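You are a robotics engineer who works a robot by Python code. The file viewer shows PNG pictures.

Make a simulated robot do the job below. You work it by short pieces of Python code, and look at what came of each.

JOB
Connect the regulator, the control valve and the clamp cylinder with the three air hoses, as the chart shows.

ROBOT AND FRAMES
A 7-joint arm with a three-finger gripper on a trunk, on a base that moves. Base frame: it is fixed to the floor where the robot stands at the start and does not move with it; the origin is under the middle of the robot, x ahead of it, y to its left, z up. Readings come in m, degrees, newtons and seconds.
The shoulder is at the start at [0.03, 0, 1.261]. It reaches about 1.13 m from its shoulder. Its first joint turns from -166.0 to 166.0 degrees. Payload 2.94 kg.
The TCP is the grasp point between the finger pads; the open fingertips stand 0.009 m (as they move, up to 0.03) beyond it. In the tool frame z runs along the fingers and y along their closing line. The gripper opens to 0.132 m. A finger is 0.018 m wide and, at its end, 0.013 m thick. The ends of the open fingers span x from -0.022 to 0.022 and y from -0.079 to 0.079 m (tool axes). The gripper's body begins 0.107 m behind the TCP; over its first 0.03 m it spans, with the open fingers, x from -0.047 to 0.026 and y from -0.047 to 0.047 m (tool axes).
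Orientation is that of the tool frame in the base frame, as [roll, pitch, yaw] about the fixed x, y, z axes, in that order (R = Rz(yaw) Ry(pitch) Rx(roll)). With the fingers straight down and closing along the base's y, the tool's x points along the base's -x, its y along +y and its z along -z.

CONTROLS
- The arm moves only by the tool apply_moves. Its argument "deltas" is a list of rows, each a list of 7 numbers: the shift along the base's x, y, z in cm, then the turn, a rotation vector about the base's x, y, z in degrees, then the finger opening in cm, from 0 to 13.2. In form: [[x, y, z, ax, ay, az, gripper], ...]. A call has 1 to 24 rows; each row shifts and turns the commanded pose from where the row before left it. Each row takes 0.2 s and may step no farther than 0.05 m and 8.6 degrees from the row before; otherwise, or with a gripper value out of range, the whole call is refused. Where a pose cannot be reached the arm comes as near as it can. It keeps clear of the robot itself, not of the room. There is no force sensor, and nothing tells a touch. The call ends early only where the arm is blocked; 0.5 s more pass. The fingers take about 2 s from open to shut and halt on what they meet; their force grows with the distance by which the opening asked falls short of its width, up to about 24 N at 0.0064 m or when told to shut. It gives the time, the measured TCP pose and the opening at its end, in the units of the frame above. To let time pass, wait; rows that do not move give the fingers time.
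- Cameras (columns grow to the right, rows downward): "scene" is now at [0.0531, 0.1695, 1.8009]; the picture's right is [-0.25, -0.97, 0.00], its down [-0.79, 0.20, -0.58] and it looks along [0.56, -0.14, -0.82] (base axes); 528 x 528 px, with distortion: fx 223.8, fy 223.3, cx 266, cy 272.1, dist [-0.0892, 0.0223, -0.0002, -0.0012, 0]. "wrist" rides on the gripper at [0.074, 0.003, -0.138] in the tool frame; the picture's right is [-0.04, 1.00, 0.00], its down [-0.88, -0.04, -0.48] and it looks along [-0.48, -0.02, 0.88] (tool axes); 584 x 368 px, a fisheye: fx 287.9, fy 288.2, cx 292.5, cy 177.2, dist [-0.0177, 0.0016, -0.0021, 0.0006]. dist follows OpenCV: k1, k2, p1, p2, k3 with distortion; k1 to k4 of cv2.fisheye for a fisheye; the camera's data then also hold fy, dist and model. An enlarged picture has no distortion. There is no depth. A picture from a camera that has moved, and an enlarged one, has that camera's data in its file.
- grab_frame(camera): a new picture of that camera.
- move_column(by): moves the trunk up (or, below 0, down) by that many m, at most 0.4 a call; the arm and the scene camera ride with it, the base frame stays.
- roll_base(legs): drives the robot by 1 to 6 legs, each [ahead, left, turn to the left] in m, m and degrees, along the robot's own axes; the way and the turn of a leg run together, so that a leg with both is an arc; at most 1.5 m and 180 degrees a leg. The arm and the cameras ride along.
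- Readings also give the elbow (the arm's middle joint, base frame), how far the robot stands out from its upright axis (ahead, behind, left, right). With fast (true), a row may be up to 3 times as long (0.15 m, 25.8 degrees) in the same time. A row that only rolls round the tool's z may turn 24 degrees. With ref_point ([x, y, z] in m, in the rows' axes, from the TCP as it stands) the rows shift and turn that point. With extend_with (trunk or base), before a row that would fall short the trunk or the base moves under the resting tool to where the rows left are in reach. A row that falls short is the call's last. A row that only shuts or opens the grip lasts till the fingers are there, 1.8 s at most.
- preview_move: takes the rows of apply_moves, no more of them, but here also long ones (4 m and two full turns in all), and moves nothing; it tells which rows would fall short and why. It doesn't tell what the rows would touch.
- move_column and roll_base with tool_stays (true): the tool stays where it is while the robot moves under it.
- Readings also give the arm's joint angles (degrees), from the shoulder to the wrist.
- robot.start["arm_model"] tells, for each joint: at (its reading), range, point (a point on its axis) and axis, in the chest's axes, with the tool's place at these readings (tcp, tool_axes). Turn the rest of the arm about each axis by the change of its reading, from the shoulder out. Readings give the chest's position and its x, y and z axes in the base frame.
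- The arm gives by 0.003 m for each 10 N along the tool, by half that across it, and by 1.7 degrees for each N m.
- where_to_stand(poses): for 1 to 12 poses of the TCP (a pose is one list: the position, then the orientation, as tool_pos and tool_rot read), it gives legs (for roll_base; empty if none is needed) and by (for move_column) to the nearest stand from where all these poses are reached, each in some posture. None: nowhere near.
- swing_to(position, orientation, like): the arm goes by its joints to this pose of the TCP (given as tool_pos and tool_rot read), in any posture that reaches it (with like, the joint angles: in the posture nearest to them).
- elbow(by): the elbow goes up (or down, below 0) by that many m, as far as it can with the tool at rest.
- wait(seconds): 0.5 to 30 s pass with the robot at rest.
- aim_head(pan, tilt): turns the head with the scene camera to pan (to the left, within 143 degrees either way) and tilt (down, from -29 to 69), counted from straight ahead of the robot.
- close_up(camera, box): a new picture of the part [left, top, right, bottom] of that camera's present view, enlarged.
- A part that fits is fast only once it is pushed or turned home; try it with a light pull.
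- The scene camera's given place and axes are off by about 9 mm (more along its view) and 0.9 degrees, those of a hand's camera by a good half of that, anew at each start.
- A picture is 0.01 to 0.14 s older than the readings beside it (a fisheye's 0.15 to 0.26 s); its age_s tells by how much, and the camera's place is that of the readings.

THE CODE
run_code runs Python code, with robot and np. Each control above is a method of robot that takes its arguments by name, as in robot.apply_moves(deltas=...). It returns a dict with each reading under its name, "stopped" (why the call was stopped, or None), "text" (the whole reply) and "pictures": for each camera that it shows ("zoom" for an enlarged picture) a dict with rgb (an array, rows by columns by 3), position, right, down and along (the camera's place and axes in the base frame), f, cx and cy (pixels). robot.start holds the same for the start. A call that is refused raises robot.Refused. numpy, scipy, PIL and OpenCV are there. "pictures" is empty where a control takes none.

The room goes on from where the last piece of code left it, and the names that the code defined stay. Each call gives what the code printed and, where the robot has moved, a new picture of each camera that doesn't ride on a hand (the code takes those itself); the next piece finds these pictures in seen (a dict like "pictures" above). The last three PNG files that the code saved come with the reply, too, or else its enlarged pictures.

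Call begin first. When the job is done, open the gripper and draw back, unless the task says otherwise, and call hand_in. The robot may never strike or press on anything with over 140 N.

Request:
begin()

```text
The code runs in /workdir/runs/start0.
t: 0.0
tool_pos: [0.4528, -0.208, 1.2283]
tool_rot: [-179.9, -0.1, 180.0]
opening: 0.1322
joint angles: [26.4, -0.4, 15.8, 107.5, 0.1, 57.0, -26.4]
elbow: [0.1161, -0.043, 1.6895]
trunk travel left (down, up): [-0.325, 0.215]
robot x, y, heading: [0.0001, -0.0007, 0.2]
stands out: [0.516, 0.27, 0.273, 0.296]
chest position: [0.0043, 0.0008, 1.2602]
chest axes: [[1.0, 0.0, -0.0032], [0.0, 1.0, 0.0004], [0.0032, -0.0004, 1.0]]
head pan, tilt: [-14.4, 54.5]
at 0 s; pictures: scene
```

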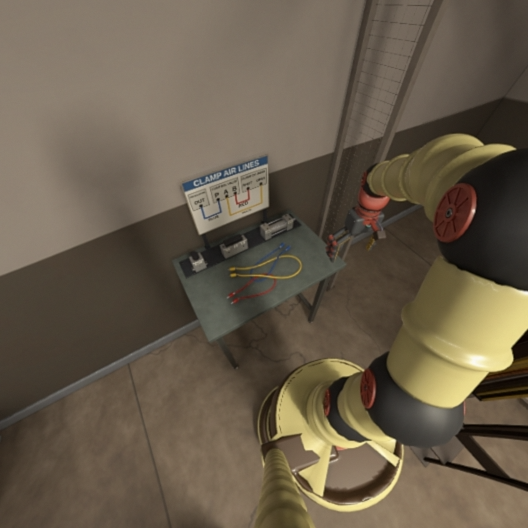

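```python
from PIL import Image
import json
print(robot.start.keys())
print(robot.start['arm_model'])
for k,v in robot.start['pictures'].items():
    print(k,{a:b for a,b in v.items() if a!='rgb'})
r=robot.close_up(camera='scene',box=[175,145,285,245])
Image.fromarray(r['pictures']['zoom']['rgb']).save('a.png')
r=robot.close_up(camera='scene',box=[165,190,355,350])
Image.fromarray(r['pictures']['zoom']['rgb']).save('b.png')
print({a:b for a,b in r['pictures']['zoom'].items() if a!='rgb'}, r['pictures']['zoom']['rgb'].shape)
r=robot.grab_frame(camera='wrist')
Image.fromarray(r['pictures']['wrist']['rgb']).save('c.png')
print({a:b for a,b in r['pictures']['wrist'].items() if a!='rgb'})
```

```text
dict_keys(['stopped', 'text', 't', 'tool_pos', 'tool_rot', 'opening', 'joint angles', 'elbow', 'trunk travel left (down, up)', 'robot x, y, heading', 'stands out', 'chest position', 'chest axes', 'head pan, tilt', 'pictures', 'arm_model'])
{'at': [26.38, -0.35, 15.77, 107.52, 0.06, 56.95, -26.42], 'range': [[-164.0, 164.0], [-84.0, 118.0], [-26.0, 95.0], [2.0, 147.0], [-164.0, 164.0], [-115.0, 115.0], [-172.0, 172.0]], 'point': [[0.0266, 0.0004, -0.1768], [0.026, 0.0004, 0.0012], [0.0241, 0.0011, 0.2247], [0.1126, -0.043, 0.4295], [0.2323, -0.1023, 0.393], [0.4438, -0.2071, 0.2411], [0.4441, -0.2071, 0.1711]], 'axis': [[0.0032, -0.0004, -1.0], [0.4444, 0.8958, 0.0011], [0.4444, 0.8958, 0.0011], [0.4444, 0.8958, 0.0011], [0.7535, -0.3731, -0.5413], [0.4449, 0.8956, 0.002], [0.0052, -0.0004, -1.0]], 'slides': [False, False, False, False, False, False, False], 'tcp': [0.4452, -0.2072, -0.0269], 'tool_axes': [[-1.0, 0.0, -0.0052], [0.0, 1.0, -0.0004], [0.0052, -0.0004, -1.0]]}
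scene {'position': array([0.0531, 0.1695, 1.8009]), 'right': array([-2.487e-01, -9.686e-01,  4.000e-04]), 'down': array([-0.7907,  0.2028, -0.5777]), 'along': array([ 0.5595, -0.144 , -0.8163]), 'f': 223.8, 'cx': 266.0, 'cy': 272.1, 'fy': 223.3, 'dist': array([-0.0892,  0.0223, -0.0002, -0.0012,  0.    ]), 'model': 'radial', 'age_s': 0.023}
wrist {'position': array([ 0.3791, -0.2061,  1.3678]), 'right': array([4.250e-02, 9.991e-01, 9.000e-04]), 'down': array([ 0.8799, -0.0378,  0.4737]), 'along': array([ 0.4733, -0.0194, -0.8806]), 'f': 287.9, 'cx': 292.5, 'cy': 177.2, 'fy': 288.2, 'dist': array([-0.0177,  0.0016, -0.0021,  0.0006]), 'model': 'fisheye', 'age_s': 0.196}
{'position': array([0.0531, 0.1695, 1.8009]), 'right': array([-2.487e-01, -9.686e-01,  4.000e-04]), 'down': array([-0.7907,  0.2028, -0.5777]), 'along': array([ 0.5595, -0.144 , -0.8163]), 'f': 605.1, 'cx': 280.6, 'cy': 269.7, 'age_s': 0.023} (528, 528, 3)
{'position': array([ 0.3791, -0.2061,  1.3678]), 'right': array([4.250e-02, 9.991e-01, 9.000e-04]), 'down': array([ 0.8799, -0.0378,  0.4737]), 'along': array([ 0.4733, -0.0194, -0.8806]), 'f': 287.9, 'cx': 292.5, 'cy': 177.2, 'fy': 288.2, 'dist': array([-0.0177,  0.0016, -0.0021,  0.0006]), 'model': 'fisheye', 'age_s': 0.196}
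at 0 s; pictures: a.png, b.png, c.png
```

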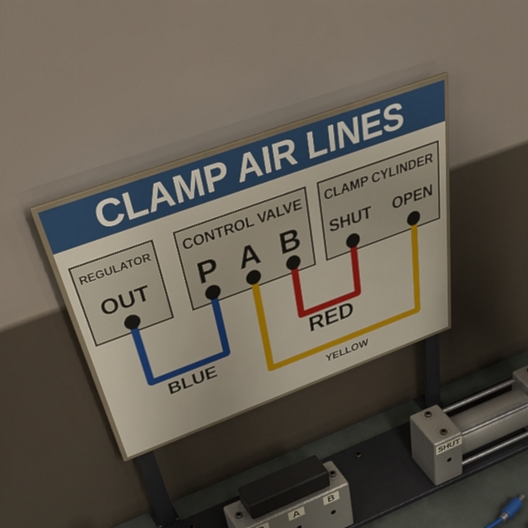

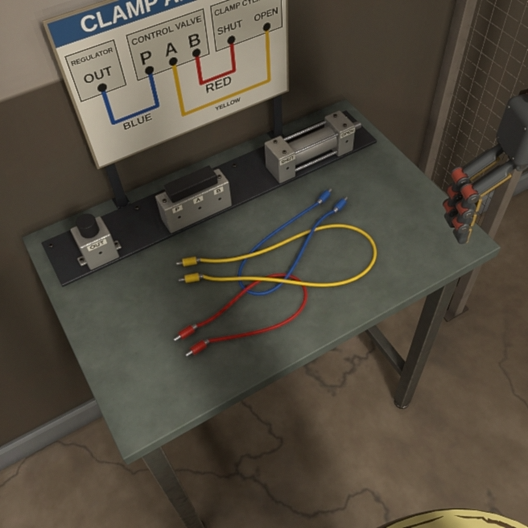

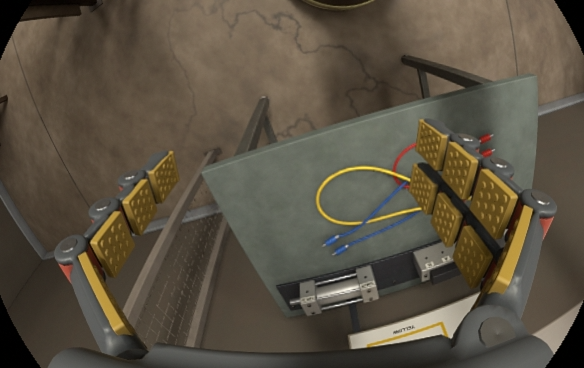

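```python
import cv2
from scipy.spatial.transform import Rotation as Rot
def sv(p,name,scale=1):
    im=Image.fromarray(p['rgb'] if isinstance(p,dict) else p)
    if scale!=1: im=im.resize((int(im.width*scale),int(im.height*scale)),Image.LANCZOS)
    im.save(name)
def zoom(cam,box,name=None):
    p=robot.close_up(camera=cam,box=box)['pictures']['zoom']
    if name: sv(p,name)
    return p
def ray(p,u,v):
    fx=p['f'];fy=p.get('fy',fx)
    K=np.array([[fx,0,p['cx']],[0,fy,p['cy']],[0,0,1.]])
    pt=np.array([[[u,v]]],float)
    if p.get('model')=='fisheye':
        x,y=cv2.fisheye.undistortPoints(pt,K,np.array(p['dist'],float)).ravel()
    elif p.get('model')=='radial':
        x,y=cv2.undistortPoints(pt,K,np.array(p['dist'],float)).ravel()
    else:
        x,y=(u-p['cx'])/fx,(v-p['cy'])/fy
    d=x*np.array(p['right'])+y*np.array(p['down'])+np.array(p['along'])
    return np.array(p['position']),d/np.linalg.norm(d)
def proj(p,X):
    X=np.atleast_2d(X)-np.array(p['position'])
    c=np.stack([X@p['right'],X@p['down'],X@p['along']],1)
    fx=p['f'];fy=p.get('fy',fx)
    K=np.array([[fx,0,p['cx']],[0,fy,p['cy']],[0,0,1.]])
    if p.get('model')=='fisheye':
        return cv2.fisheye.projectPoints(c.reshape(-1,1,3),np.zeros(3),np.zeros(3),K,np.array(p['dist'],float))[0].reshape(-1,2)
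    d=np.array(p['dist'],float) if p.get('model')=='radial' else np.zeros(5)
    return cv2.projectPoints(c.reshape(-1,1,3),np.zeros(3),np.zeros(3),K,d)[0].reshape(-1,2)
def onz(p,u,v,z):
    o,d=ray(p,u,v); return o+d*(z-o[2])/d[2]
def tri(obs):
    A=np.zeros((3,3));b=np.zeros(3);R=[]
    for p,u,v in obs:
        o,d=ray(p,u,v);M=np.eye(3)-np.outer(d,d);A+=M;b+=M@o;R.append((o,M))
    X=np.linalg.solve(A,b)
    return X,[round(float(np.linalg.norm(M@(X-o))),4) for o,M in R]
np.set_printoptions(precision=4,suppress=True)
s0=robot.start['pictures']['scene']; w0=r['pictures']['wrist']
z1=zoom('scene',[180,215,260,295],'a.png')
z2=zoom('scene',[235,200,315,280],'b.png')
z3=zoom('scene',[215,235,305,315],'c.png')
print(tri([(s0,347,264),(w0,202,172)]))
print(tri([(s0,209,342),(w0,535,75)]))
```

```text
(array([ 0.5774, -0.3622,  0.9658]), [0.0018, 0.0018])
(array([0.4045, 0.3295, 0.874 ]), [0.0058, 0.0058])
at 0 s; pictures: a.png, b.png, c.png
```

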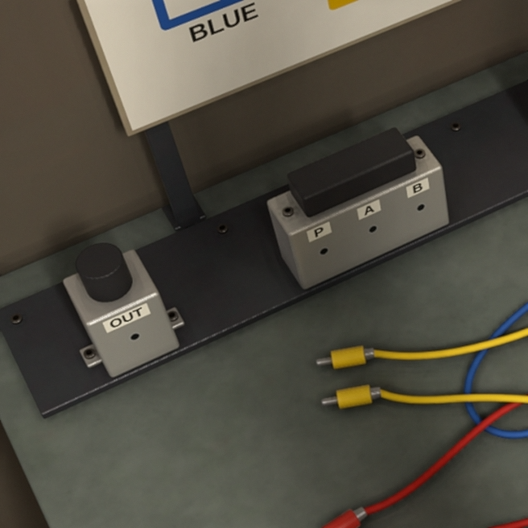

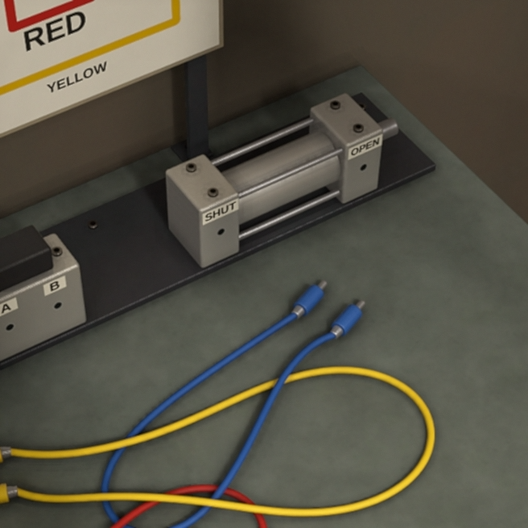

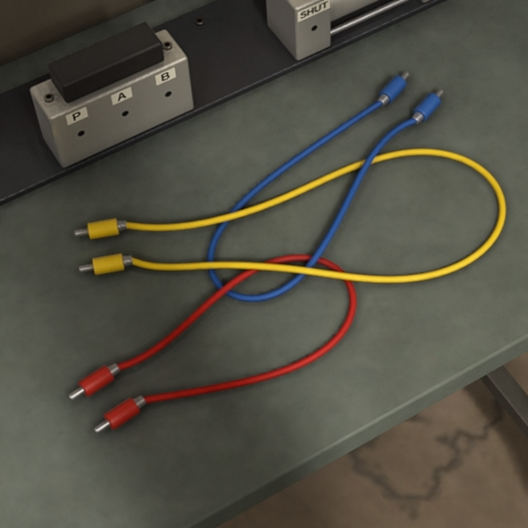

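```python
def Rm(rpy): return Rot.from_euler('xyz',rpy,degrees=True)
ST={'pos':np.array(robot.start['tool_pos']),'R':Rm(robot.start['tool_rot']),'g':13.2}
LAST={}
def upd(r):
    LAST.clear();LAST.update(r);return r
def show(r):
    print('t',r['t'],'pos',r['tool_pos'],'rot',r['tool_rot'],'open',r['opening'],'J',r['joint angles'],'stopped',r['stopped'])
r=robot.apply_moves(deltas=[[0,4,0,0,0,0,13.2]]*4);show(r)
print(r['text'])
w1=robot.grab_frame(camera='wrist')['pictures']['wrist'];sv(w1,'a.png',2)
r=robot.apply_moves(deltas=[[0,4,0,0,0,0,13.2]]*5);show(r)
w2=robot.grab_frame(camera='wrist')['pictures']['wrist'];sv(w2,'b.png',2)
```

```text
t 1.9 pos [0.4524, -0.0466, 1.2298] rot [-179.9, -0.1, 180.0] open 0.1322 J [6.5, -6.6, 16.9, 113.6, 0.0, 56.1, -6.5] stopped None
t: 1.9
tool_pos: [0.4524, -0.0466, 1.2298]
tool_rot: [-179.9, -0.1, 180.0]
opening: 0.1322
joint angles: [6.5, -6.6, 16.9, 113.6, 0.0, 56.1, -6.5]
elbow: [0.0844, -0.0074, 1.6966]
joints allow a turn about the tool's z of: [180.0, -160.0]
trunk travel left (down, up): [-0.325, 0.215]
robot x, y, heading: [0.0001, -0.0007, 0.2]
stands out: [0.507, 0.27, 0.276, 0.27]
chest position: [0.0039, 0.0005, 1.2597]
chest axes: [[1.0, 0.0001, -0.0029], [-0.0001, 1.0, -0.0008], [0.0029, 0.0008, 1.0]]
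head pan, tilt: [-14.4, 54.5]
t 3.6 pos [0.4512, 0.1507, 1.2306] rot [-179.8, -0.1, 180.0] open 0.1322 J [-19.7, -4.0, 17.1, 110.1, -0.1, 56.8, 19.8] stopped None
at 4 s; pictures: scene, a.png, b.png
```

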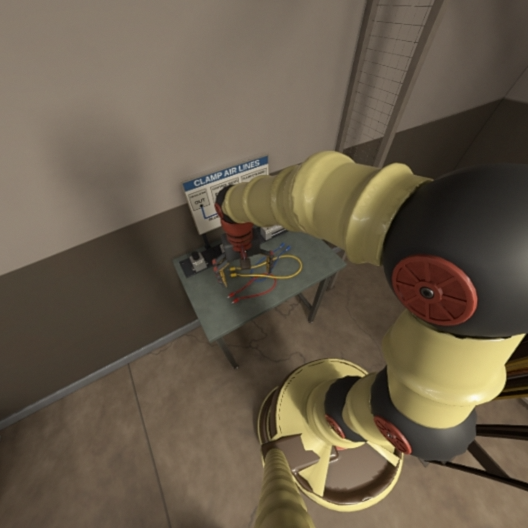

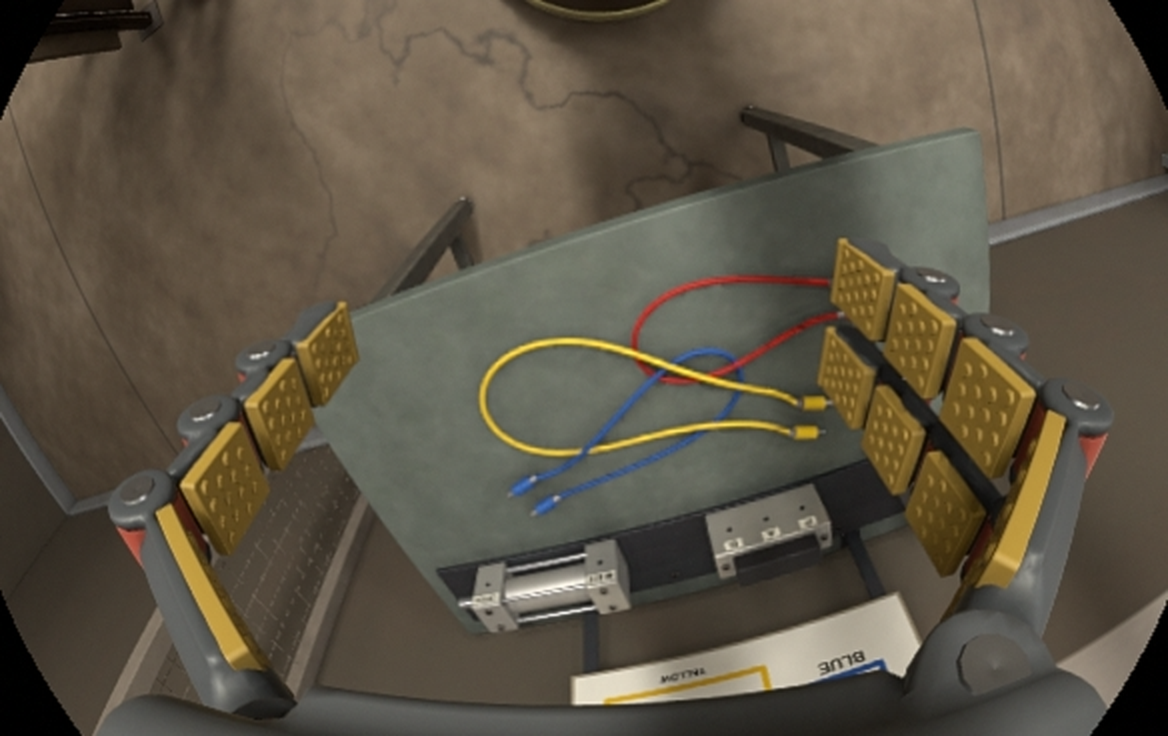

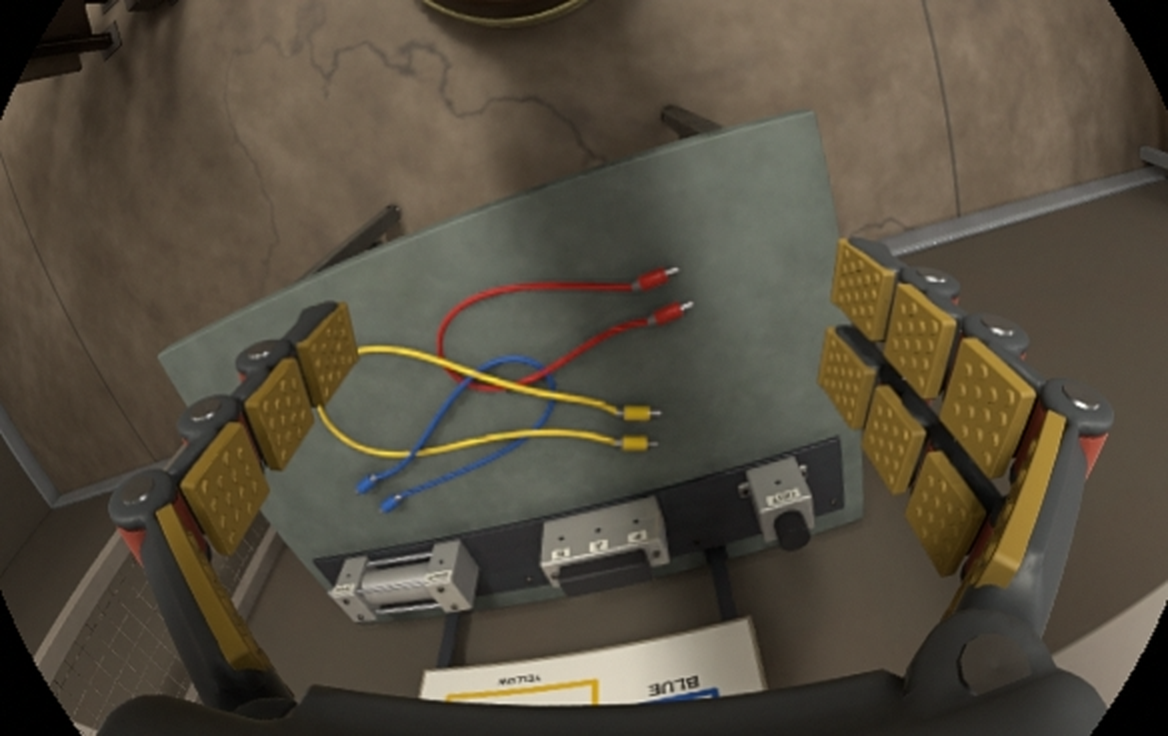

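```python
P={'tabFL':((977,130),(814,112)),'Y1':((814,403),(637,412)),'Y2':((806,432),(635,443)),'B1':((523,487),(368,485)),'B2':((545,505),(391,502)),
'P':((802,507),(636,521)),'A':((766,519),(598,530)),'B':((730,530),(561,538)),'plateR':((438,569),(315,560))}
for k,(a,b) in P.items():
    print(k,tri([(w1,a[0]/2-.25,a[1]/2-.25),(w2,b[0]/2-.25,b[1]/2-.25)]))
print(tri([(w0,202,172),(w2,79,177)]))
```

```text
tabFL (array([0.4118, 0.3622, 0.8496]), [0.0002, 0.0002])
Y1 (array([0.7177, 0.1913, 0.8699]), [0.0012, 0.0012])
Y2 (array([0.759 , 0.1894, 0.8679]), [0.0005, 0.0005])
B1 (array([ 0.8239, -0.1372,  0.8609]), [0.0014, 0.0014])
B2 (array([ 0.8534, -0.1138,  0.86  ]), [0.0021, 0.0021])
P (array([0.8423, 0.1888, 0.9044]), [0.0002, 0.0002])
A (array([0.855 , 0.1456, 0.9048]), [0.0008, 0.0008])
B (array([0.8657, 0.1027, 0.9065]), [0.0013, 0.0013])
plateR (array([ 0.9817, -0.2754,  0.8568]), [0.0012, 0.0012])
(array([ 0.6334, -0.4049,  0.853 ]), [0.0018, 0.0018])
at 4 s; pictures: none, as the robot has not moved
```

```python
for uv in [(410,450),(425,465),(460,440),(236,366),(311,320),(480,400)]:
    print(uv,onz(s0,*uv,0))
print(onz(w1,747/2,113/2,0),onz(w1,465/2,203/2,0),onz(w1,155/2,20/2,0),onz(w1,120/2,45/2,0))
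r=robot.aim_head(pan=-45,tilt=69);sv(r['pictures']['scene'],'a.png',2) if r['pictures'] else None
s1=robot.grab_frame(camera='scene')['pictures']['scene']
```

```text
(410, 450) [-0.355  -0.7154  0.    ]
(425, 465) [-0.4517 -0.7652  0.    ]
(460, 440) [-0.4062 -1.0838  0.    ]
(236, 366) [0.4851 0.2958 0.    ]
(311, 320) [ 0.6999 -0.3981  0.    ]
(480, 400) [-0.2482 -1.4084  0.    ]
[0.4821 0.3366 0.    ] [ 0.6832 -0.3524 -0.    ] [ 0.0126 -1.2235  0.    ] [ 0.04  -1.381  0.   ]
at 5 s; pictures: scene
```

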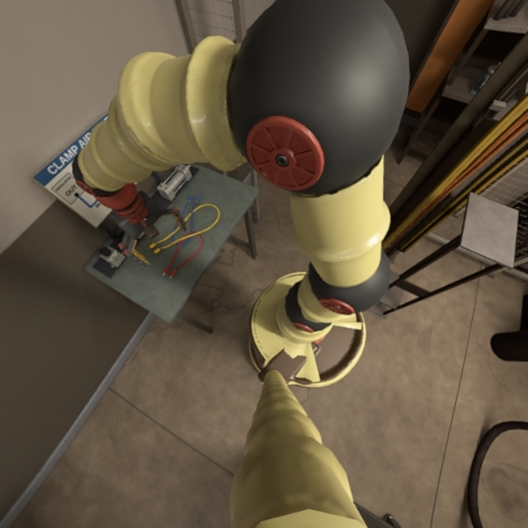

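```python
r=robot.roll_base(legs=[[0.19,-0.122,15.6]]);print(r['text'])
r=robot.aim_head(pan=-14,tilt=58);print(r['text'])
```

```text
t: 7.5
tool_pos: [0.5994, 0.1737, 1.2295]
tool_rot: [-179.9, -0.2, -164.3]
opening: 0.1322
joint angles: [-19.7, -3.9, 17.1, 110.0, 0.1, 56.7, 19.7]
elbow: [0.2934, -0.0439, 1.6927]
trunk travel left (down, up): [-0.325, 0.215]
robot x, y, heading: [0.2079, -0.0939, 15.5]
stands out: [0.514, 0.296, 0.27, 0.27]
chest position: [0.2082, -0.0919, 1.2602]
chest axes: [[0.963, 0.2696, -0.0035], [-0.2696, 0.963, -0.0016], [0.003, 0.0025, 1.0]]
head pan, tilt: [-44.9, 68.7]
t: 8.8
tool_pos: [0.599, 0.1737, 1.2298]
tool_rot: [-179.9, -0.1, -164.3]
opening: 0.1322
joint angles: [-19.8, -4.0, 17.1, 110.1, 0.1, 56.7, 19.7]
elbow: [0.2934, -0.0439, 1.6927]
trunk travel left (down, up): [-0.325, 0.215]
robot x, y, heading: [0.2077, -0.0939, 15.5]
stands out: [0.513, 0.296, 0.278, 0.27]
chest position: [0.2071, -0.0907, 1.2604]
chest axes: [[0.963, 0.2696, -0.0031], [-0.2696, 0.963, -0.0018], [0.0025, 0.0026, 1.0]]
head pan, tilt: [-14.1, 57.9]
at 9 s; pictures: scene
```

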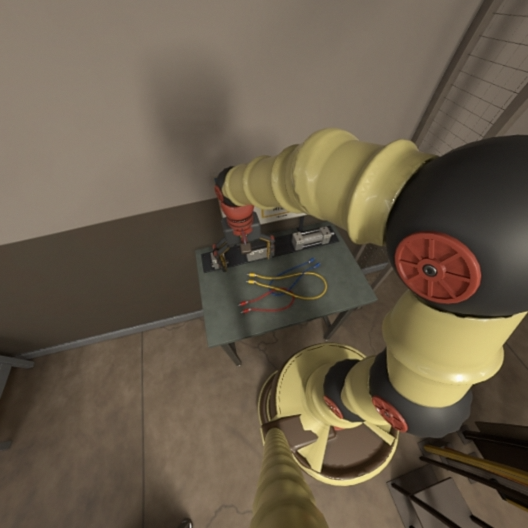

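```python
upd(r)
G=[13.2]
def cur(): return np.array(LAST['tool_pos']),Rm(LAST['tool_rot'])
def Rdown(yaw,pitch=0):
    # fingers down, camera on the side opposite to heading 'yaw'; pitch>0 leans the fingers toward the heading
    return Rot.from_euler('z',yaw,degrees=True)*Rot.from_euler('y',-pitch,degrees=True)*Rot.from_euler('y',180,degrees=True)
def rows_for(dp,rv,g,step=0.03,astep=7):
    n=int(max(1,np.ceil(np.linalg.norm(dp)/step),np.ceil(np.linalg.norm(rv)/astep)))
    return [list(np.array(dp)*100/n)+list(np.array(rv)/n)+[g] for _ in range(n)]
def run(rows,quiet=False,**kw):
    for i in range(0,len(rows),24):
        r=upd(robot.apply_moves(deltas=[[float(x) for x in q] for q in rows[i:i+24]],**kw))
        if r['stopped']: print('STOPPED',r['stopped']);break
    if not quiet: show(r)
    return r
def rel(dp=(0,0,0),rv=(0,0,0),g=None,step=0.03,astep=7,quiet=False):
    if g is not None: G[0]=g
    return run(rows_for(np.array(dp,float),np.array(rv,float),G[0],step,astep),quiet)
def goto(pos=None,R=None,g=None,step=0.03,astep=7,quiet=False):
    p,R0=cur()
    dp=np.zeros(3) if pos is None else np.array(pos)-p
    rv=np.zeros(3) if R is None else (R*R0.inv()).as_rotvec(degrees=True)
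    return rel(dp,rv,g,step,astep,quiet)
def grip(g,quiet=False):
    G[0]=g; return run([[0,0,0,0,0,0,g]]*3,quiet)
def wr(name=None,scale=2):
    r=robot.grab_frame(camera='wrist');p=r['pictures']['wrist']
    p['tp'],p['tR']=cur()
    if name: sv(p,name,scale)
    return p
def wz(box,name=None,scale=2):
    p=robot.close_up(camera='wrist',box=box)['pictures']['zoom']
    p['tp'],p['tR']=cur()
    if name: sv(p,name,scale)
    return p
def totool(p):
    q=dict(p);Ri=p['tR'].inv()
    q['position']=Ri.apply(np.array(p['position'])-p['tp'])
    for k in('right','down','along'): q[k]=Ri.apply(p[k])
    return q
print(Rdown(15.7).as_euler('xyz',degrees=True))
F={}
grip(4.0);F[4]=wr('a.png')
grip(1.6);F[1.6]=wr('b.png')
sc=zoom('scene',[205,215,293,303],'c.png')
print({a:b for a,b in totool(F[4]).items() if a!='rgb'})
```

```text
[-180.     0.  -164.3]
t 11.6 pos [0.598, 0.1741, 1.2311] rot [-179.8, -0.3, -164.2] open 0.0405 J [-19.6, -3.8, 17.1, 109.9, 0.1, 57.0, 19.5] stopped None
t 13.0 pos [0.5981, 0.1736, 1.2314] rot [-179.9, -0.4, -164.3] open 0.0163 J [-19.5, -3.8, 17.0, 109.8, 0.1, 57.1, 19.5] stopped None
{'position': array([ 0.0714,  0.0004, -0.1371]), 'right': array([-0.0454,  0.999 , -0.0019]), 'down': array([-0.8788, -0.0407, -0.4756]), 'along': array([-0.4751, -0.0199,  0.8797]), 'f': 287.9, 'cx': 292.5, 'cy': 177.2, 'fy': 288.2, 'dist': array([-0.0177,  0.0016, -0.0021,  0.0006]), 'model': 'fisheye', 'age_s': 0.221, 'tp': array([0.598 , 0.1741, 1.2311]), 'tR': Rotation.from_matrix(array([[-0.9622, -0.2723, -0.0041],
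                            [-0.2723,  0.9622, -0.0048],
                            [ 0.0052, -0.0035, -1.    ]]))}
at 13 s; pictures: scene, a.png, b.png, c.png
```

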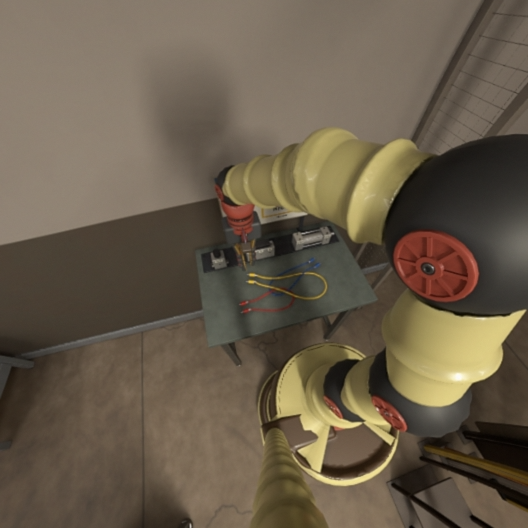

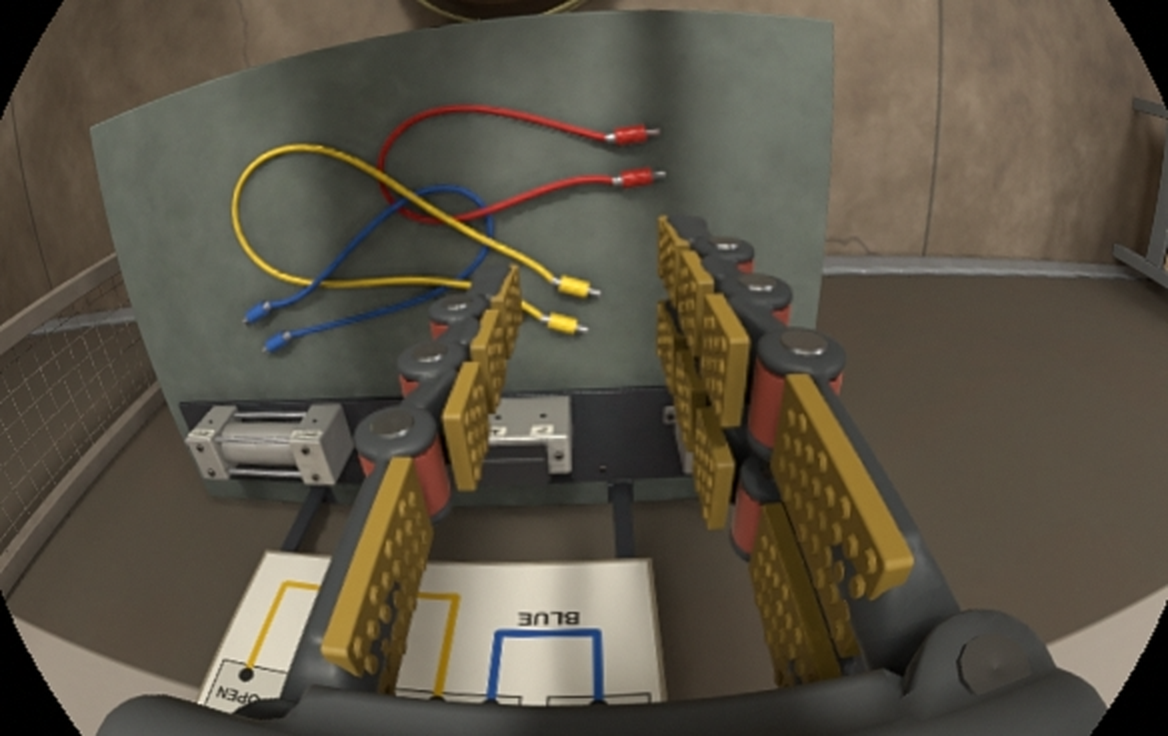

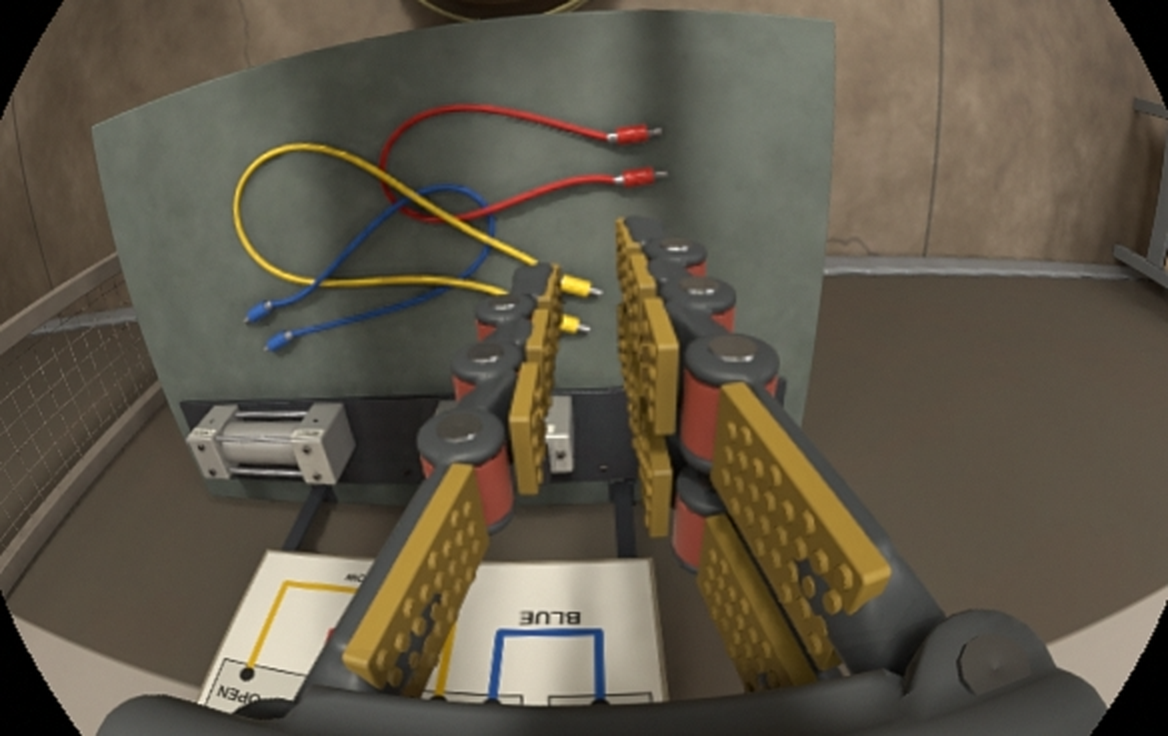

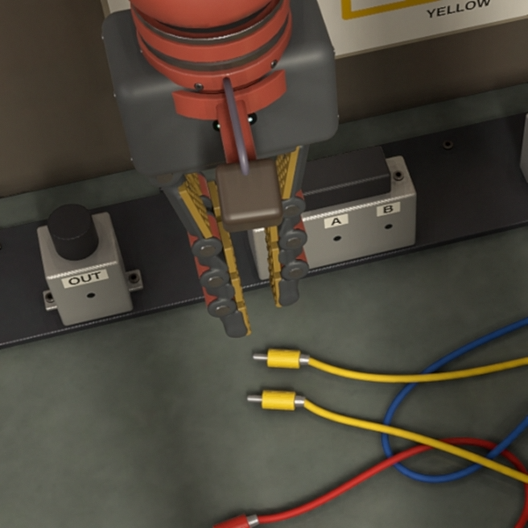

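```python
for i in range(3):
    r=robot.grab_frame(camera='wrist');print(r.keys(),r['text'],r['pictures']['wrist']['position'],r['pictures']['wrist']['along'])
for i in range(4):
    r=upd(robot.wait(seconds=0.5));show(r)
    p=wr();q=totool(p);print(p['position'],q['position'],q['along'],q['right'])
```

```text
dict_keys(['stopped', 'text', 'taken', 'pictures']) taken [0.53   0.1553 1.369 ] [ 0.4582  0.1049 -0.8826]
dict_keys(['stopped', 'text', 'taken', 'pictures']) taken [0.53   0.1553 1.369 ] [ 0.4582  0.1049 -0.8826]
dict_keys(['stopped', 'text', 'taken', 'pictures']) taken [0.53   0.1553 1.369 ] [ 0.4582  0.1049 -0.8826]
t 13.5 pos [0.5981, 0.1736, 1.2314] rot [-179.9, -0.4, -164.3] open 0.0163 J [-19.5, -3.8, 17.0, 109.8, 0.1, 57.1, 19.5] stopped None
[0.53   0.1553 1.369 ] [ 0.0715  0.0006 -0.1371] [-0.4756 -0.0216  0.8793] [-0.0437  0.9991  0.0008]
t 14.0 pos [0.5981, 0.1736, 1.2314] rot [-179.9, -0.4, -164.3] open 0.0163 J [-19.5, -3.8, 17.0, 109.8, 0.1, 57.1, 19.5] stopped None
[0.53   0.1553 1.369 ] [ 0.0715  0.0006 -0.1371] [-0.4756 -0.0216  0.8793] [-0.0437  0.9991  0.0009]
t 14.6 pos [0.5981, 0.1736, 1.2314] rot [-179.9, -0.4, -164.3] open 0.0163 J [-19.5, -3.8, 17.0, 109.8, 0.1, 57.1, 19.5] stopped None
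[0.53   0.1553 1.369 ] [ 0.0715  0.0006 -0.1371] [-0.4756 -0.0215  0.8793] [-0.0437  0.9991  0.0008]
t 15.1 pos [0.5981, 0.1736, 1.2314] rot [-179.9, -0.4, -164.3] open 0.0163 J [-19.5, -3.8, 17.0, 109.8, 0.1, 57.1, 19.5] stopped None
[0.53   0.1553 1.369 ] [ 0.0715  0.0006 -0.1371] [-0.4756 -0.0216  0.8793] [-0.0437  0.9991  0.0009]
at 15 s; pictures: scene
```

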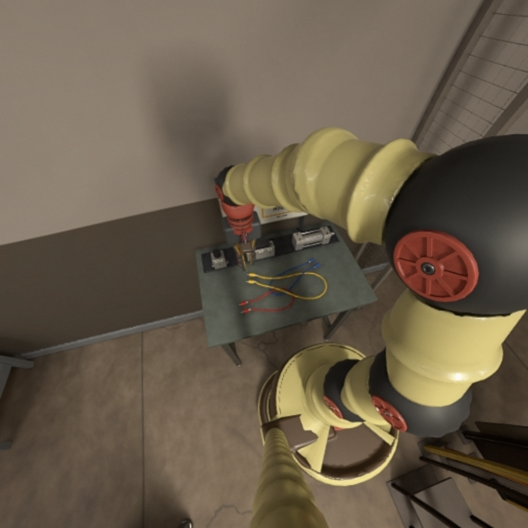

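```python
for w,tp,tr in [(w0,[0.4528,-0.208,1.2283],[-179.9,-0.1,180]),(w1,[0.4524,-0.0466,1.2298],[-179.9,-0.1,180]),(w2,[0.4512,0.1507,1.2306],[-179.8,-0.1,180])]:
    w['tp']=np.array(tp);w['tR']=Rm(tr);q=totool(w);print(q['position'],q['along'],q['right'])
pz=wz([240,85,360,205],'a.png',2);print(pz['rgb'].shape,pz['f'],pz['cx'],pz['cy'],pz['along'])
def onx(p,u,v,x,ax=0):
    o,d=ray(p,u,v); return o+d*(x-o[ax])/d[ax]
q=totool(F[1.6])
print(onx(q,618/2,218/2,0.022),onx(q,558/2,265/2,0.009))
q=totool(F[4])
print(onx(q,660/2,217/2,0.022),onx(q,518/2,266/2,0.009),onx(q,659/2,350/2,-0.022))
q=totool(w2)
print(onx(q,839/2,238/2,0.022),onx(q,346/2,303/2,0.009),onx(q,819/2,380/2,-0.022))
```

```text
[ 0.0739  0.0017 -0.1394] [-0.4748 -0.0179  0.8798] [-0.0425  0.9991 -0.0027]
[ 0.0724  0.002  -0.1387] [-0.4752 -0.0194  0.8797] [-0.0435  0.9991 -0.0015]
[ 0.0728  0.002  -0.1375] [-0.4747 -0.0194  0.8798] [-0.044   0.999  -0.0018]
(584, 584, 3) 1327.6 254.1 451.2 [ 0.4582  0.1048 -0.8826]
[0.022  0.0092 0.0479] [ 0.009  -0.0111  0.0402]
[0.022  0.0233 0.0475] [ 0.009  -0.0242  0.0414] [-0.022   0.0219  0.0367]
[0.022  0.0812 0.0281] [ 0.009  -0.0768  0.0216] [-0.022   0.0747  0.0143]
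at 15 s; pictures: a.png
```

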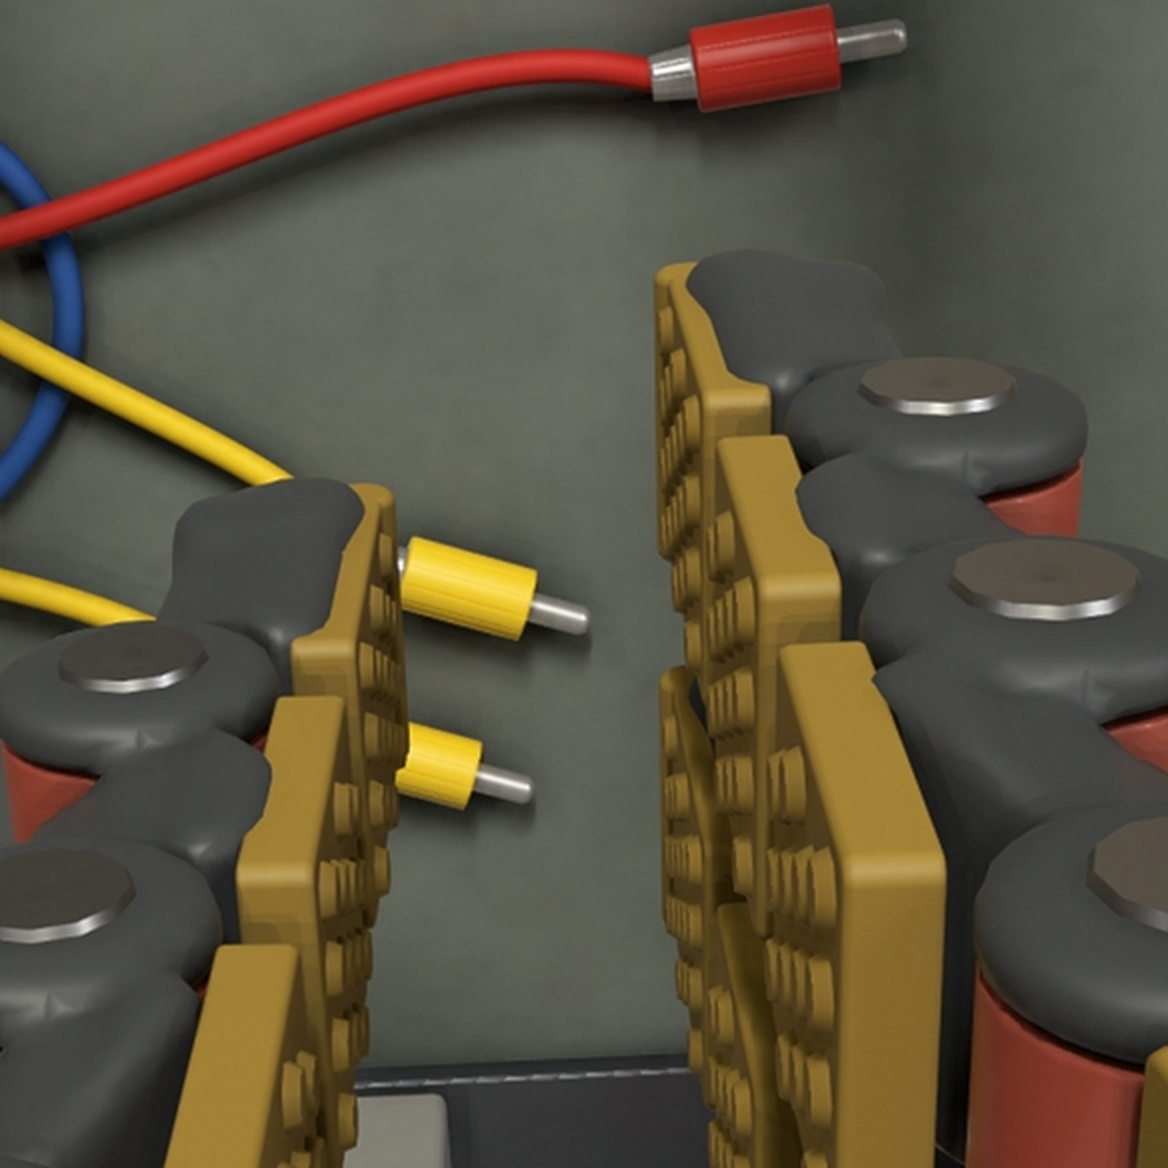

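```python
PSI=16.0
def UV(psi=None):
    a=np.radians(PSI if psi is None else psi);return np.array([[np.cos(a),np.sin(a),0],[-np.sin(a),np.cos(a),0],[0,0,1]])
def toU(X): return np.array(X)@UV().T
def toB(X): return np.array(X)@UV()
def T2(a,pa,b,pb): 
    X,e=tri([(a,pa[0]/2-.25,pa[1]/2-.25),(b,pb[0]/2-.25,pb[1]/2-.25)]);return X,toU(X),e
print('chartL',T2(F[4],(653,560),w2,(750,618)))
print('chartR',T2(F[4],(268,550),w2,(423,670)))
print('P',T2(F[4],(543,415),w2,(636,521)))
print('SHUT',T2(F[4],(313,417),w2,(449,559)))
print('OPEN',T2(F[4],(213,418),w2,(357,578)))
print('Y1',T2(F[4],(574,287),w2,(637,412)))
print('R1',T2(F[4],(631,134),w2,(656,277)))
print(toU(cur()[0]))
goto(toB([0.72,-0.095,1.03]),Rdown(16),g=13.2)
p=wr('a.png')
```

```text
chartL (array([0.9367, 0.3186, 0.9867]), array([0.9882, 0.0481, 0.9867]), [0.0004, 0.0004])
chartR (array([ 1.0826, -0.1047,  0.966 ]), array([ 1.0118, -0.399 ,  0.966 ]), [0.0009, 0.0009])
P (array([0.8525, 0.1883, 0.8939]), array([ 0.8714, -0.054 ,  0.8939]), [0.0013, 0.0013])
SHUT (array([ 0.9022, -0.0437,  0.9107]), array([ 0.8552, -0.2907,  0.9107]), [0.007, 0.007])
OPEN (array([ 0.9242, -0.1662,  0.9319]), array([ 0.8426, -0.4145,  0.9319]), [0.0044, 0.0044])
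Y1 (array([0.7301, 0.1915, 0.8495]), array([ 0.7546, -0.0171,  0.8495]), [0.0012, 0.0012])
R1 (array([0.5739, 0.2088, 0.853 ]), array([0.6092, 0.0425, 0.853 ]), [0.0024, 0.0024])
[0.6228 0.002  1.2314]
t 17.3 pos [0.7206, 0.1056, 1.0289] rot [-179.9, 0.0, -164.4] open 0.1318 J [-5.9, 15.6, 27.1, 101.7, -0.1, 35.1, 6.0] stopped None
at 17 s; pictures: scene, a.png
```

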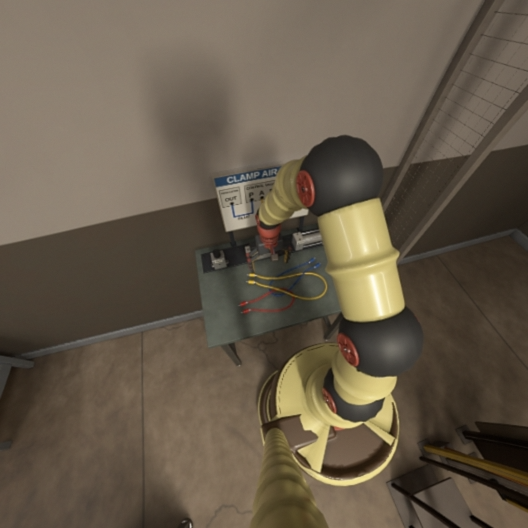

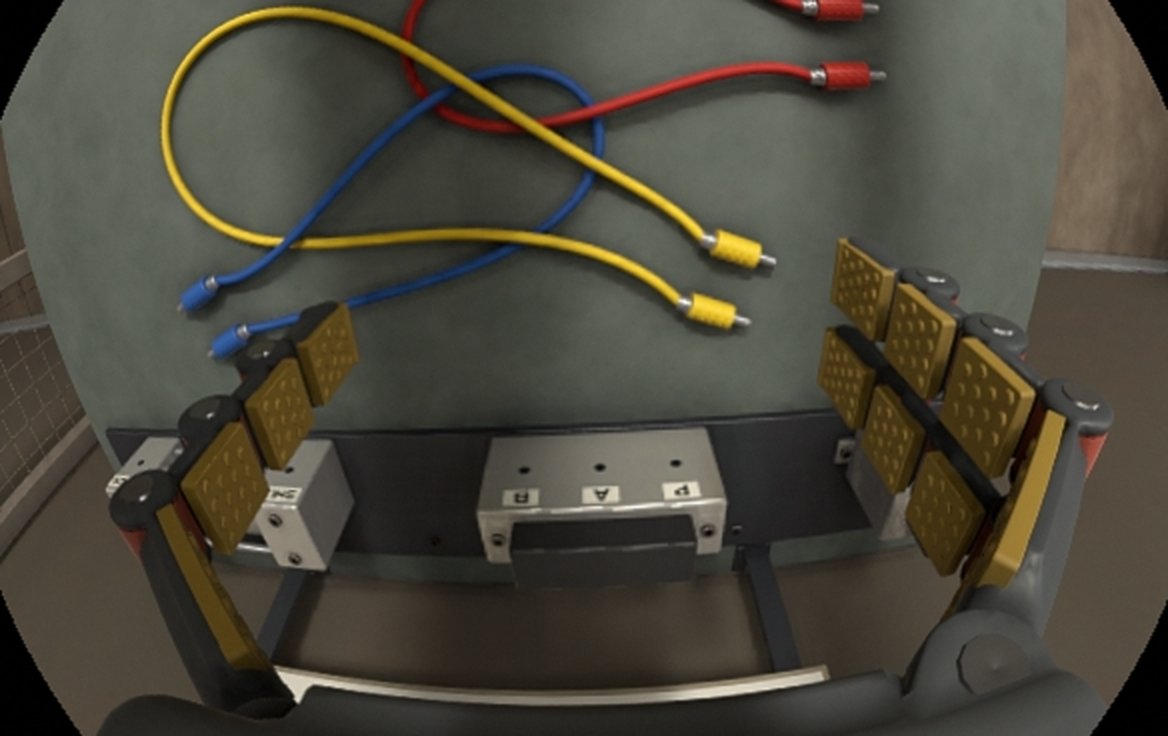

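```python
def zat(X,size=98,name=None,scale=1,p=None):
    p=p or wr()
    u,v=proj(p,X)[0]
    l=int(np.clip(round(u-size/2),0,584-size));t=int(np.clip(round(v-size/2),0,368-size))
    return wz([l,t,l+size,t+size],name,scale)
z=zat(toB([0.866,-0.095,0.9]),130,'a.png',2)
goto(toB([0.76,-0.095,0.97]),Rdown(16,35))
p=wr('b.png')
z=zat(toB([0.866,-0.095,0.9]),98,'c.png',2)
```

```text
t 19.5 pos [0.7554, 0.1178, 0.9706] rot [179.7, 35.1, -164.0] open 0.1318 J [-7.5, -24.6, 89.3, 79.2, -76.3, 3.9, 82.1] stopped None
at 20 s; pictures: scene, a.png, b.png, c.png
```

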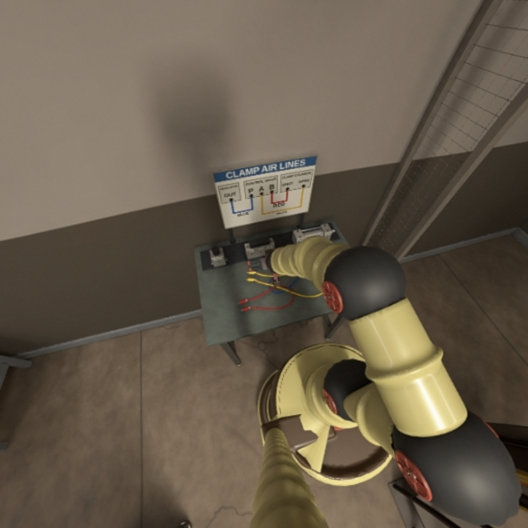

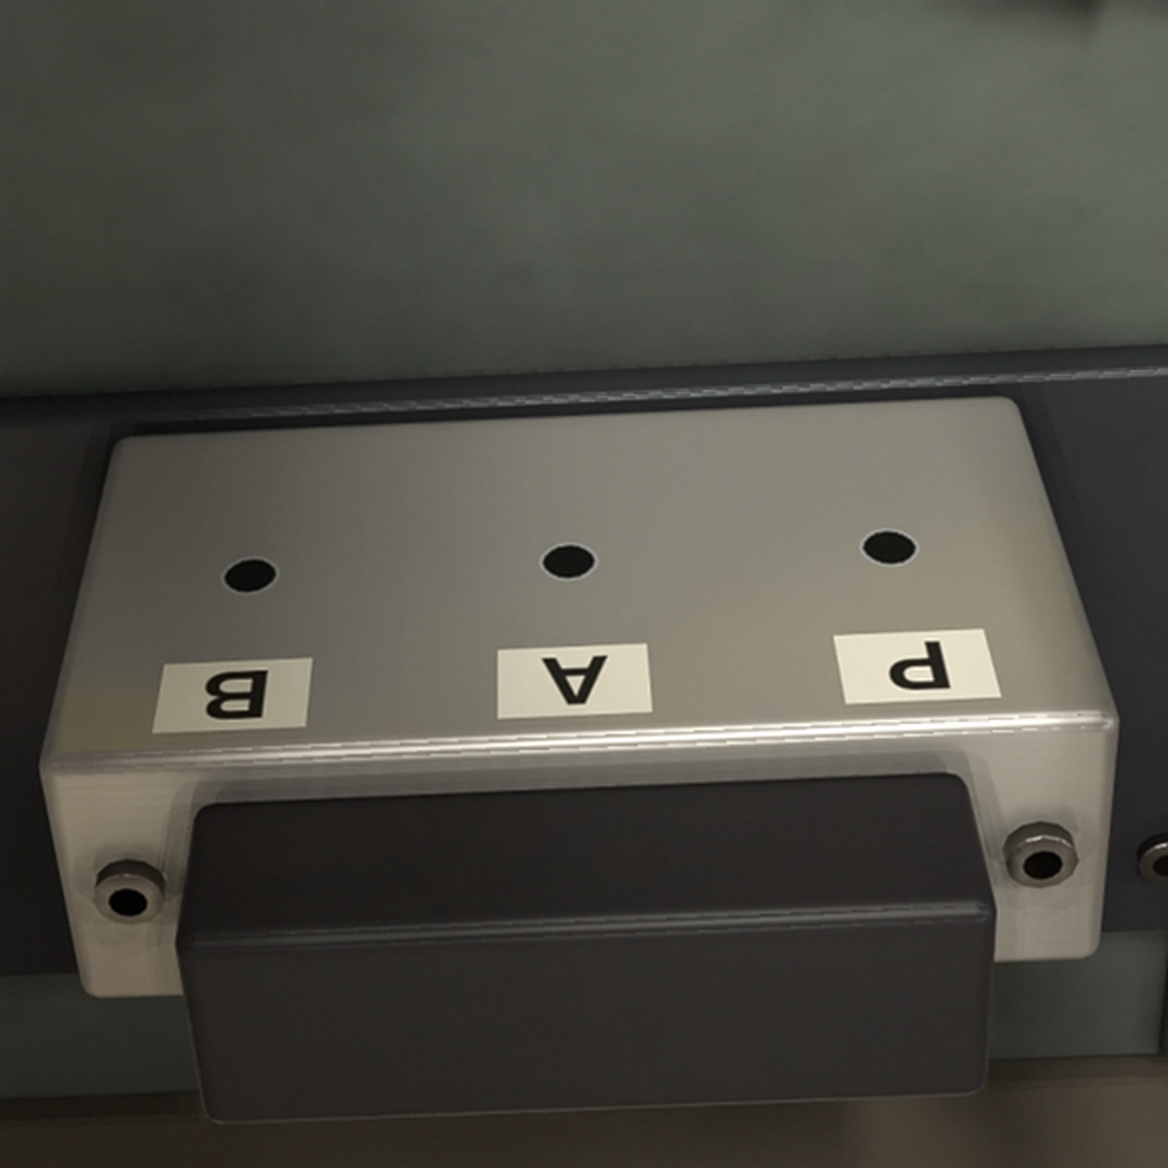

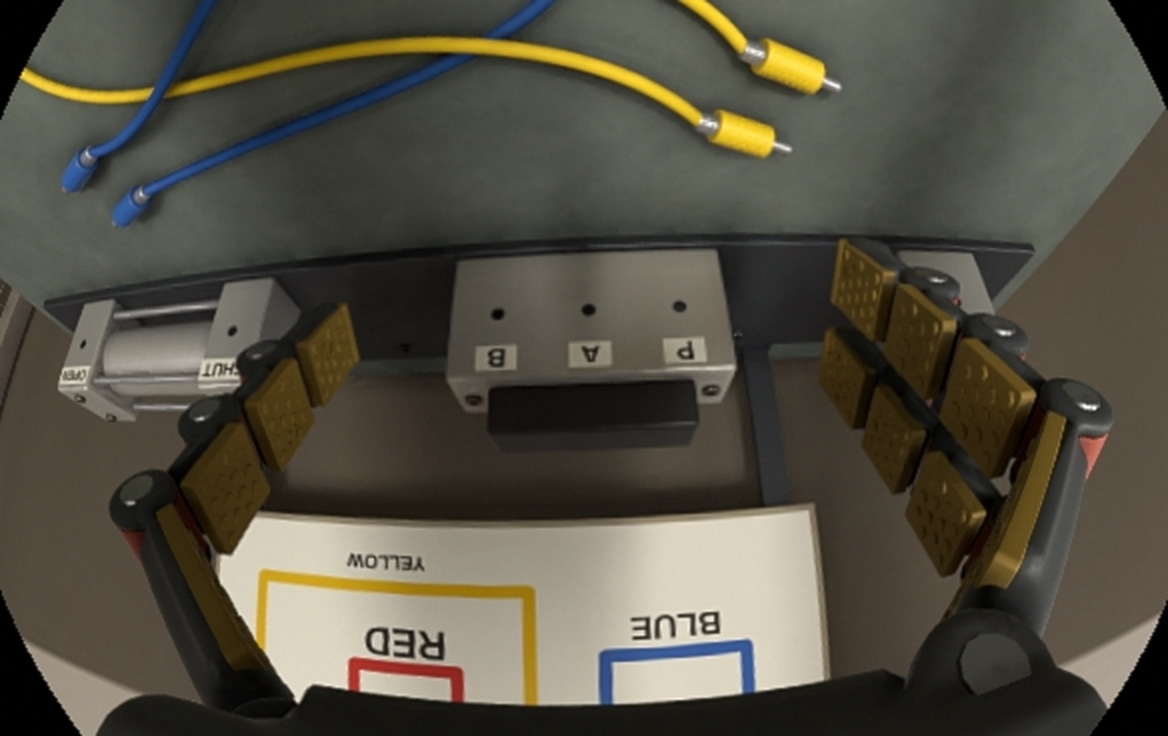

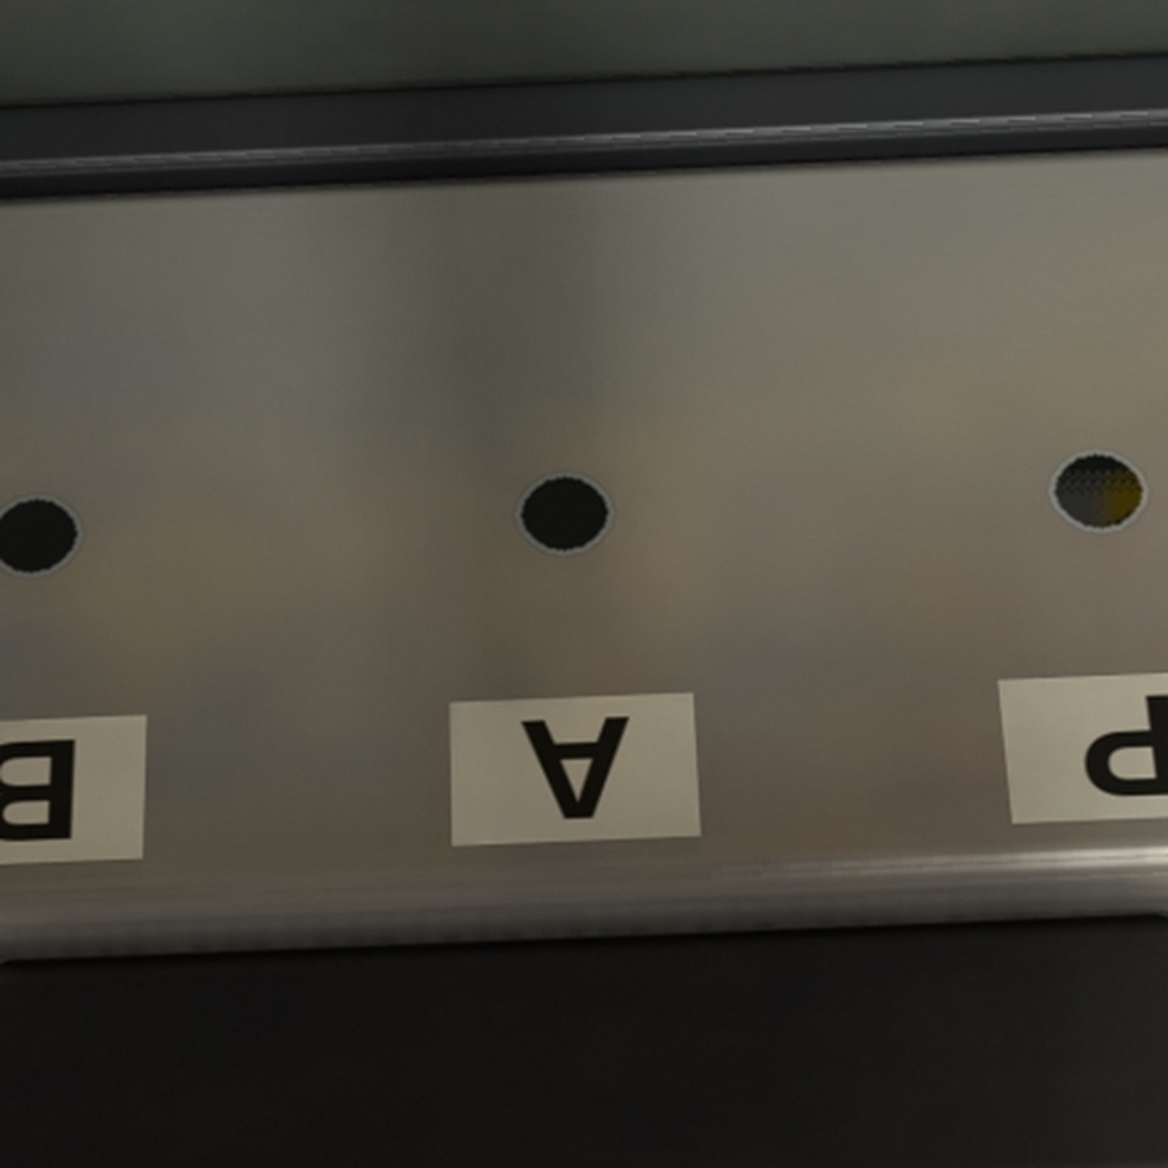

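```python
VIEWS=[]
DEV={'valve':[0.868,-0.097,0.905],'OUT':[0.868,0.13,0.9],'SHUT':[0.868,-0.285,0.9],'OPEN':[0.868,-0.415,0.9]}
def view(devs):
    p=wr();d={'full':p,'z':{}}
    for k in devs:
        X=toB(DEV[k]);u,v=proj(p,X)[0]
        if 20<u<564 and 20<v<330:
            dist=np.linalg.norm(X-p['position'])
            size=int(np.clip(288*(0.15 if k=='valve' else 0.08)/dist,98,230))
            d['z'][k]=zat(X,size,p=p)
    VIEWS.append(d);return d
view(DEV)
goto(toB([0.76,-0.095,1.0]),Rdown(16,0));view(DEV)
print(LAST['text'])
```

```text
t 22.1 pos [0.7568, 0.1189, 1.0] rot [-179.9, 0.1, -163.6] open 0.1318 J [-5.8, 40.2, -12.1, 117.4, -0.2, 34.0, 5.3] stopped None
t: 22.1
tool_pos: [0.7568, 0.1189, 1.0]
tool_rot: [-179.9, 0.1, -163.6]
opening: 0.1318
joint angles: [-5.8, 40.2, -12.1, 117.4, -0.2, 34.0, 5.3]
elbow: [0.4988, 0.0167, 1.5893]
joints allow a turn about the tool's z of: [160.0, -170.0]
trunk travel left (down, up): [-0.304, 0.236]
robot x, y, heading: [0.2077, -0.0939, 15.5]
stands out: [0.645, 0.296, 0.277, 0.27]
chest position: [0.2092, -0.0913, 1.2389]
chest axes: [[0.9629, 0.2696, -0.0055], [-0.2696, 0.963, -0.0015], [0.0049, 0.0029, 1.0]]
head pan, tilt: [-14.1, 57.9]
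at 22 s; pictures: scene, 056_zoom.png, 057_zoom.png, 058_zoom.png
```

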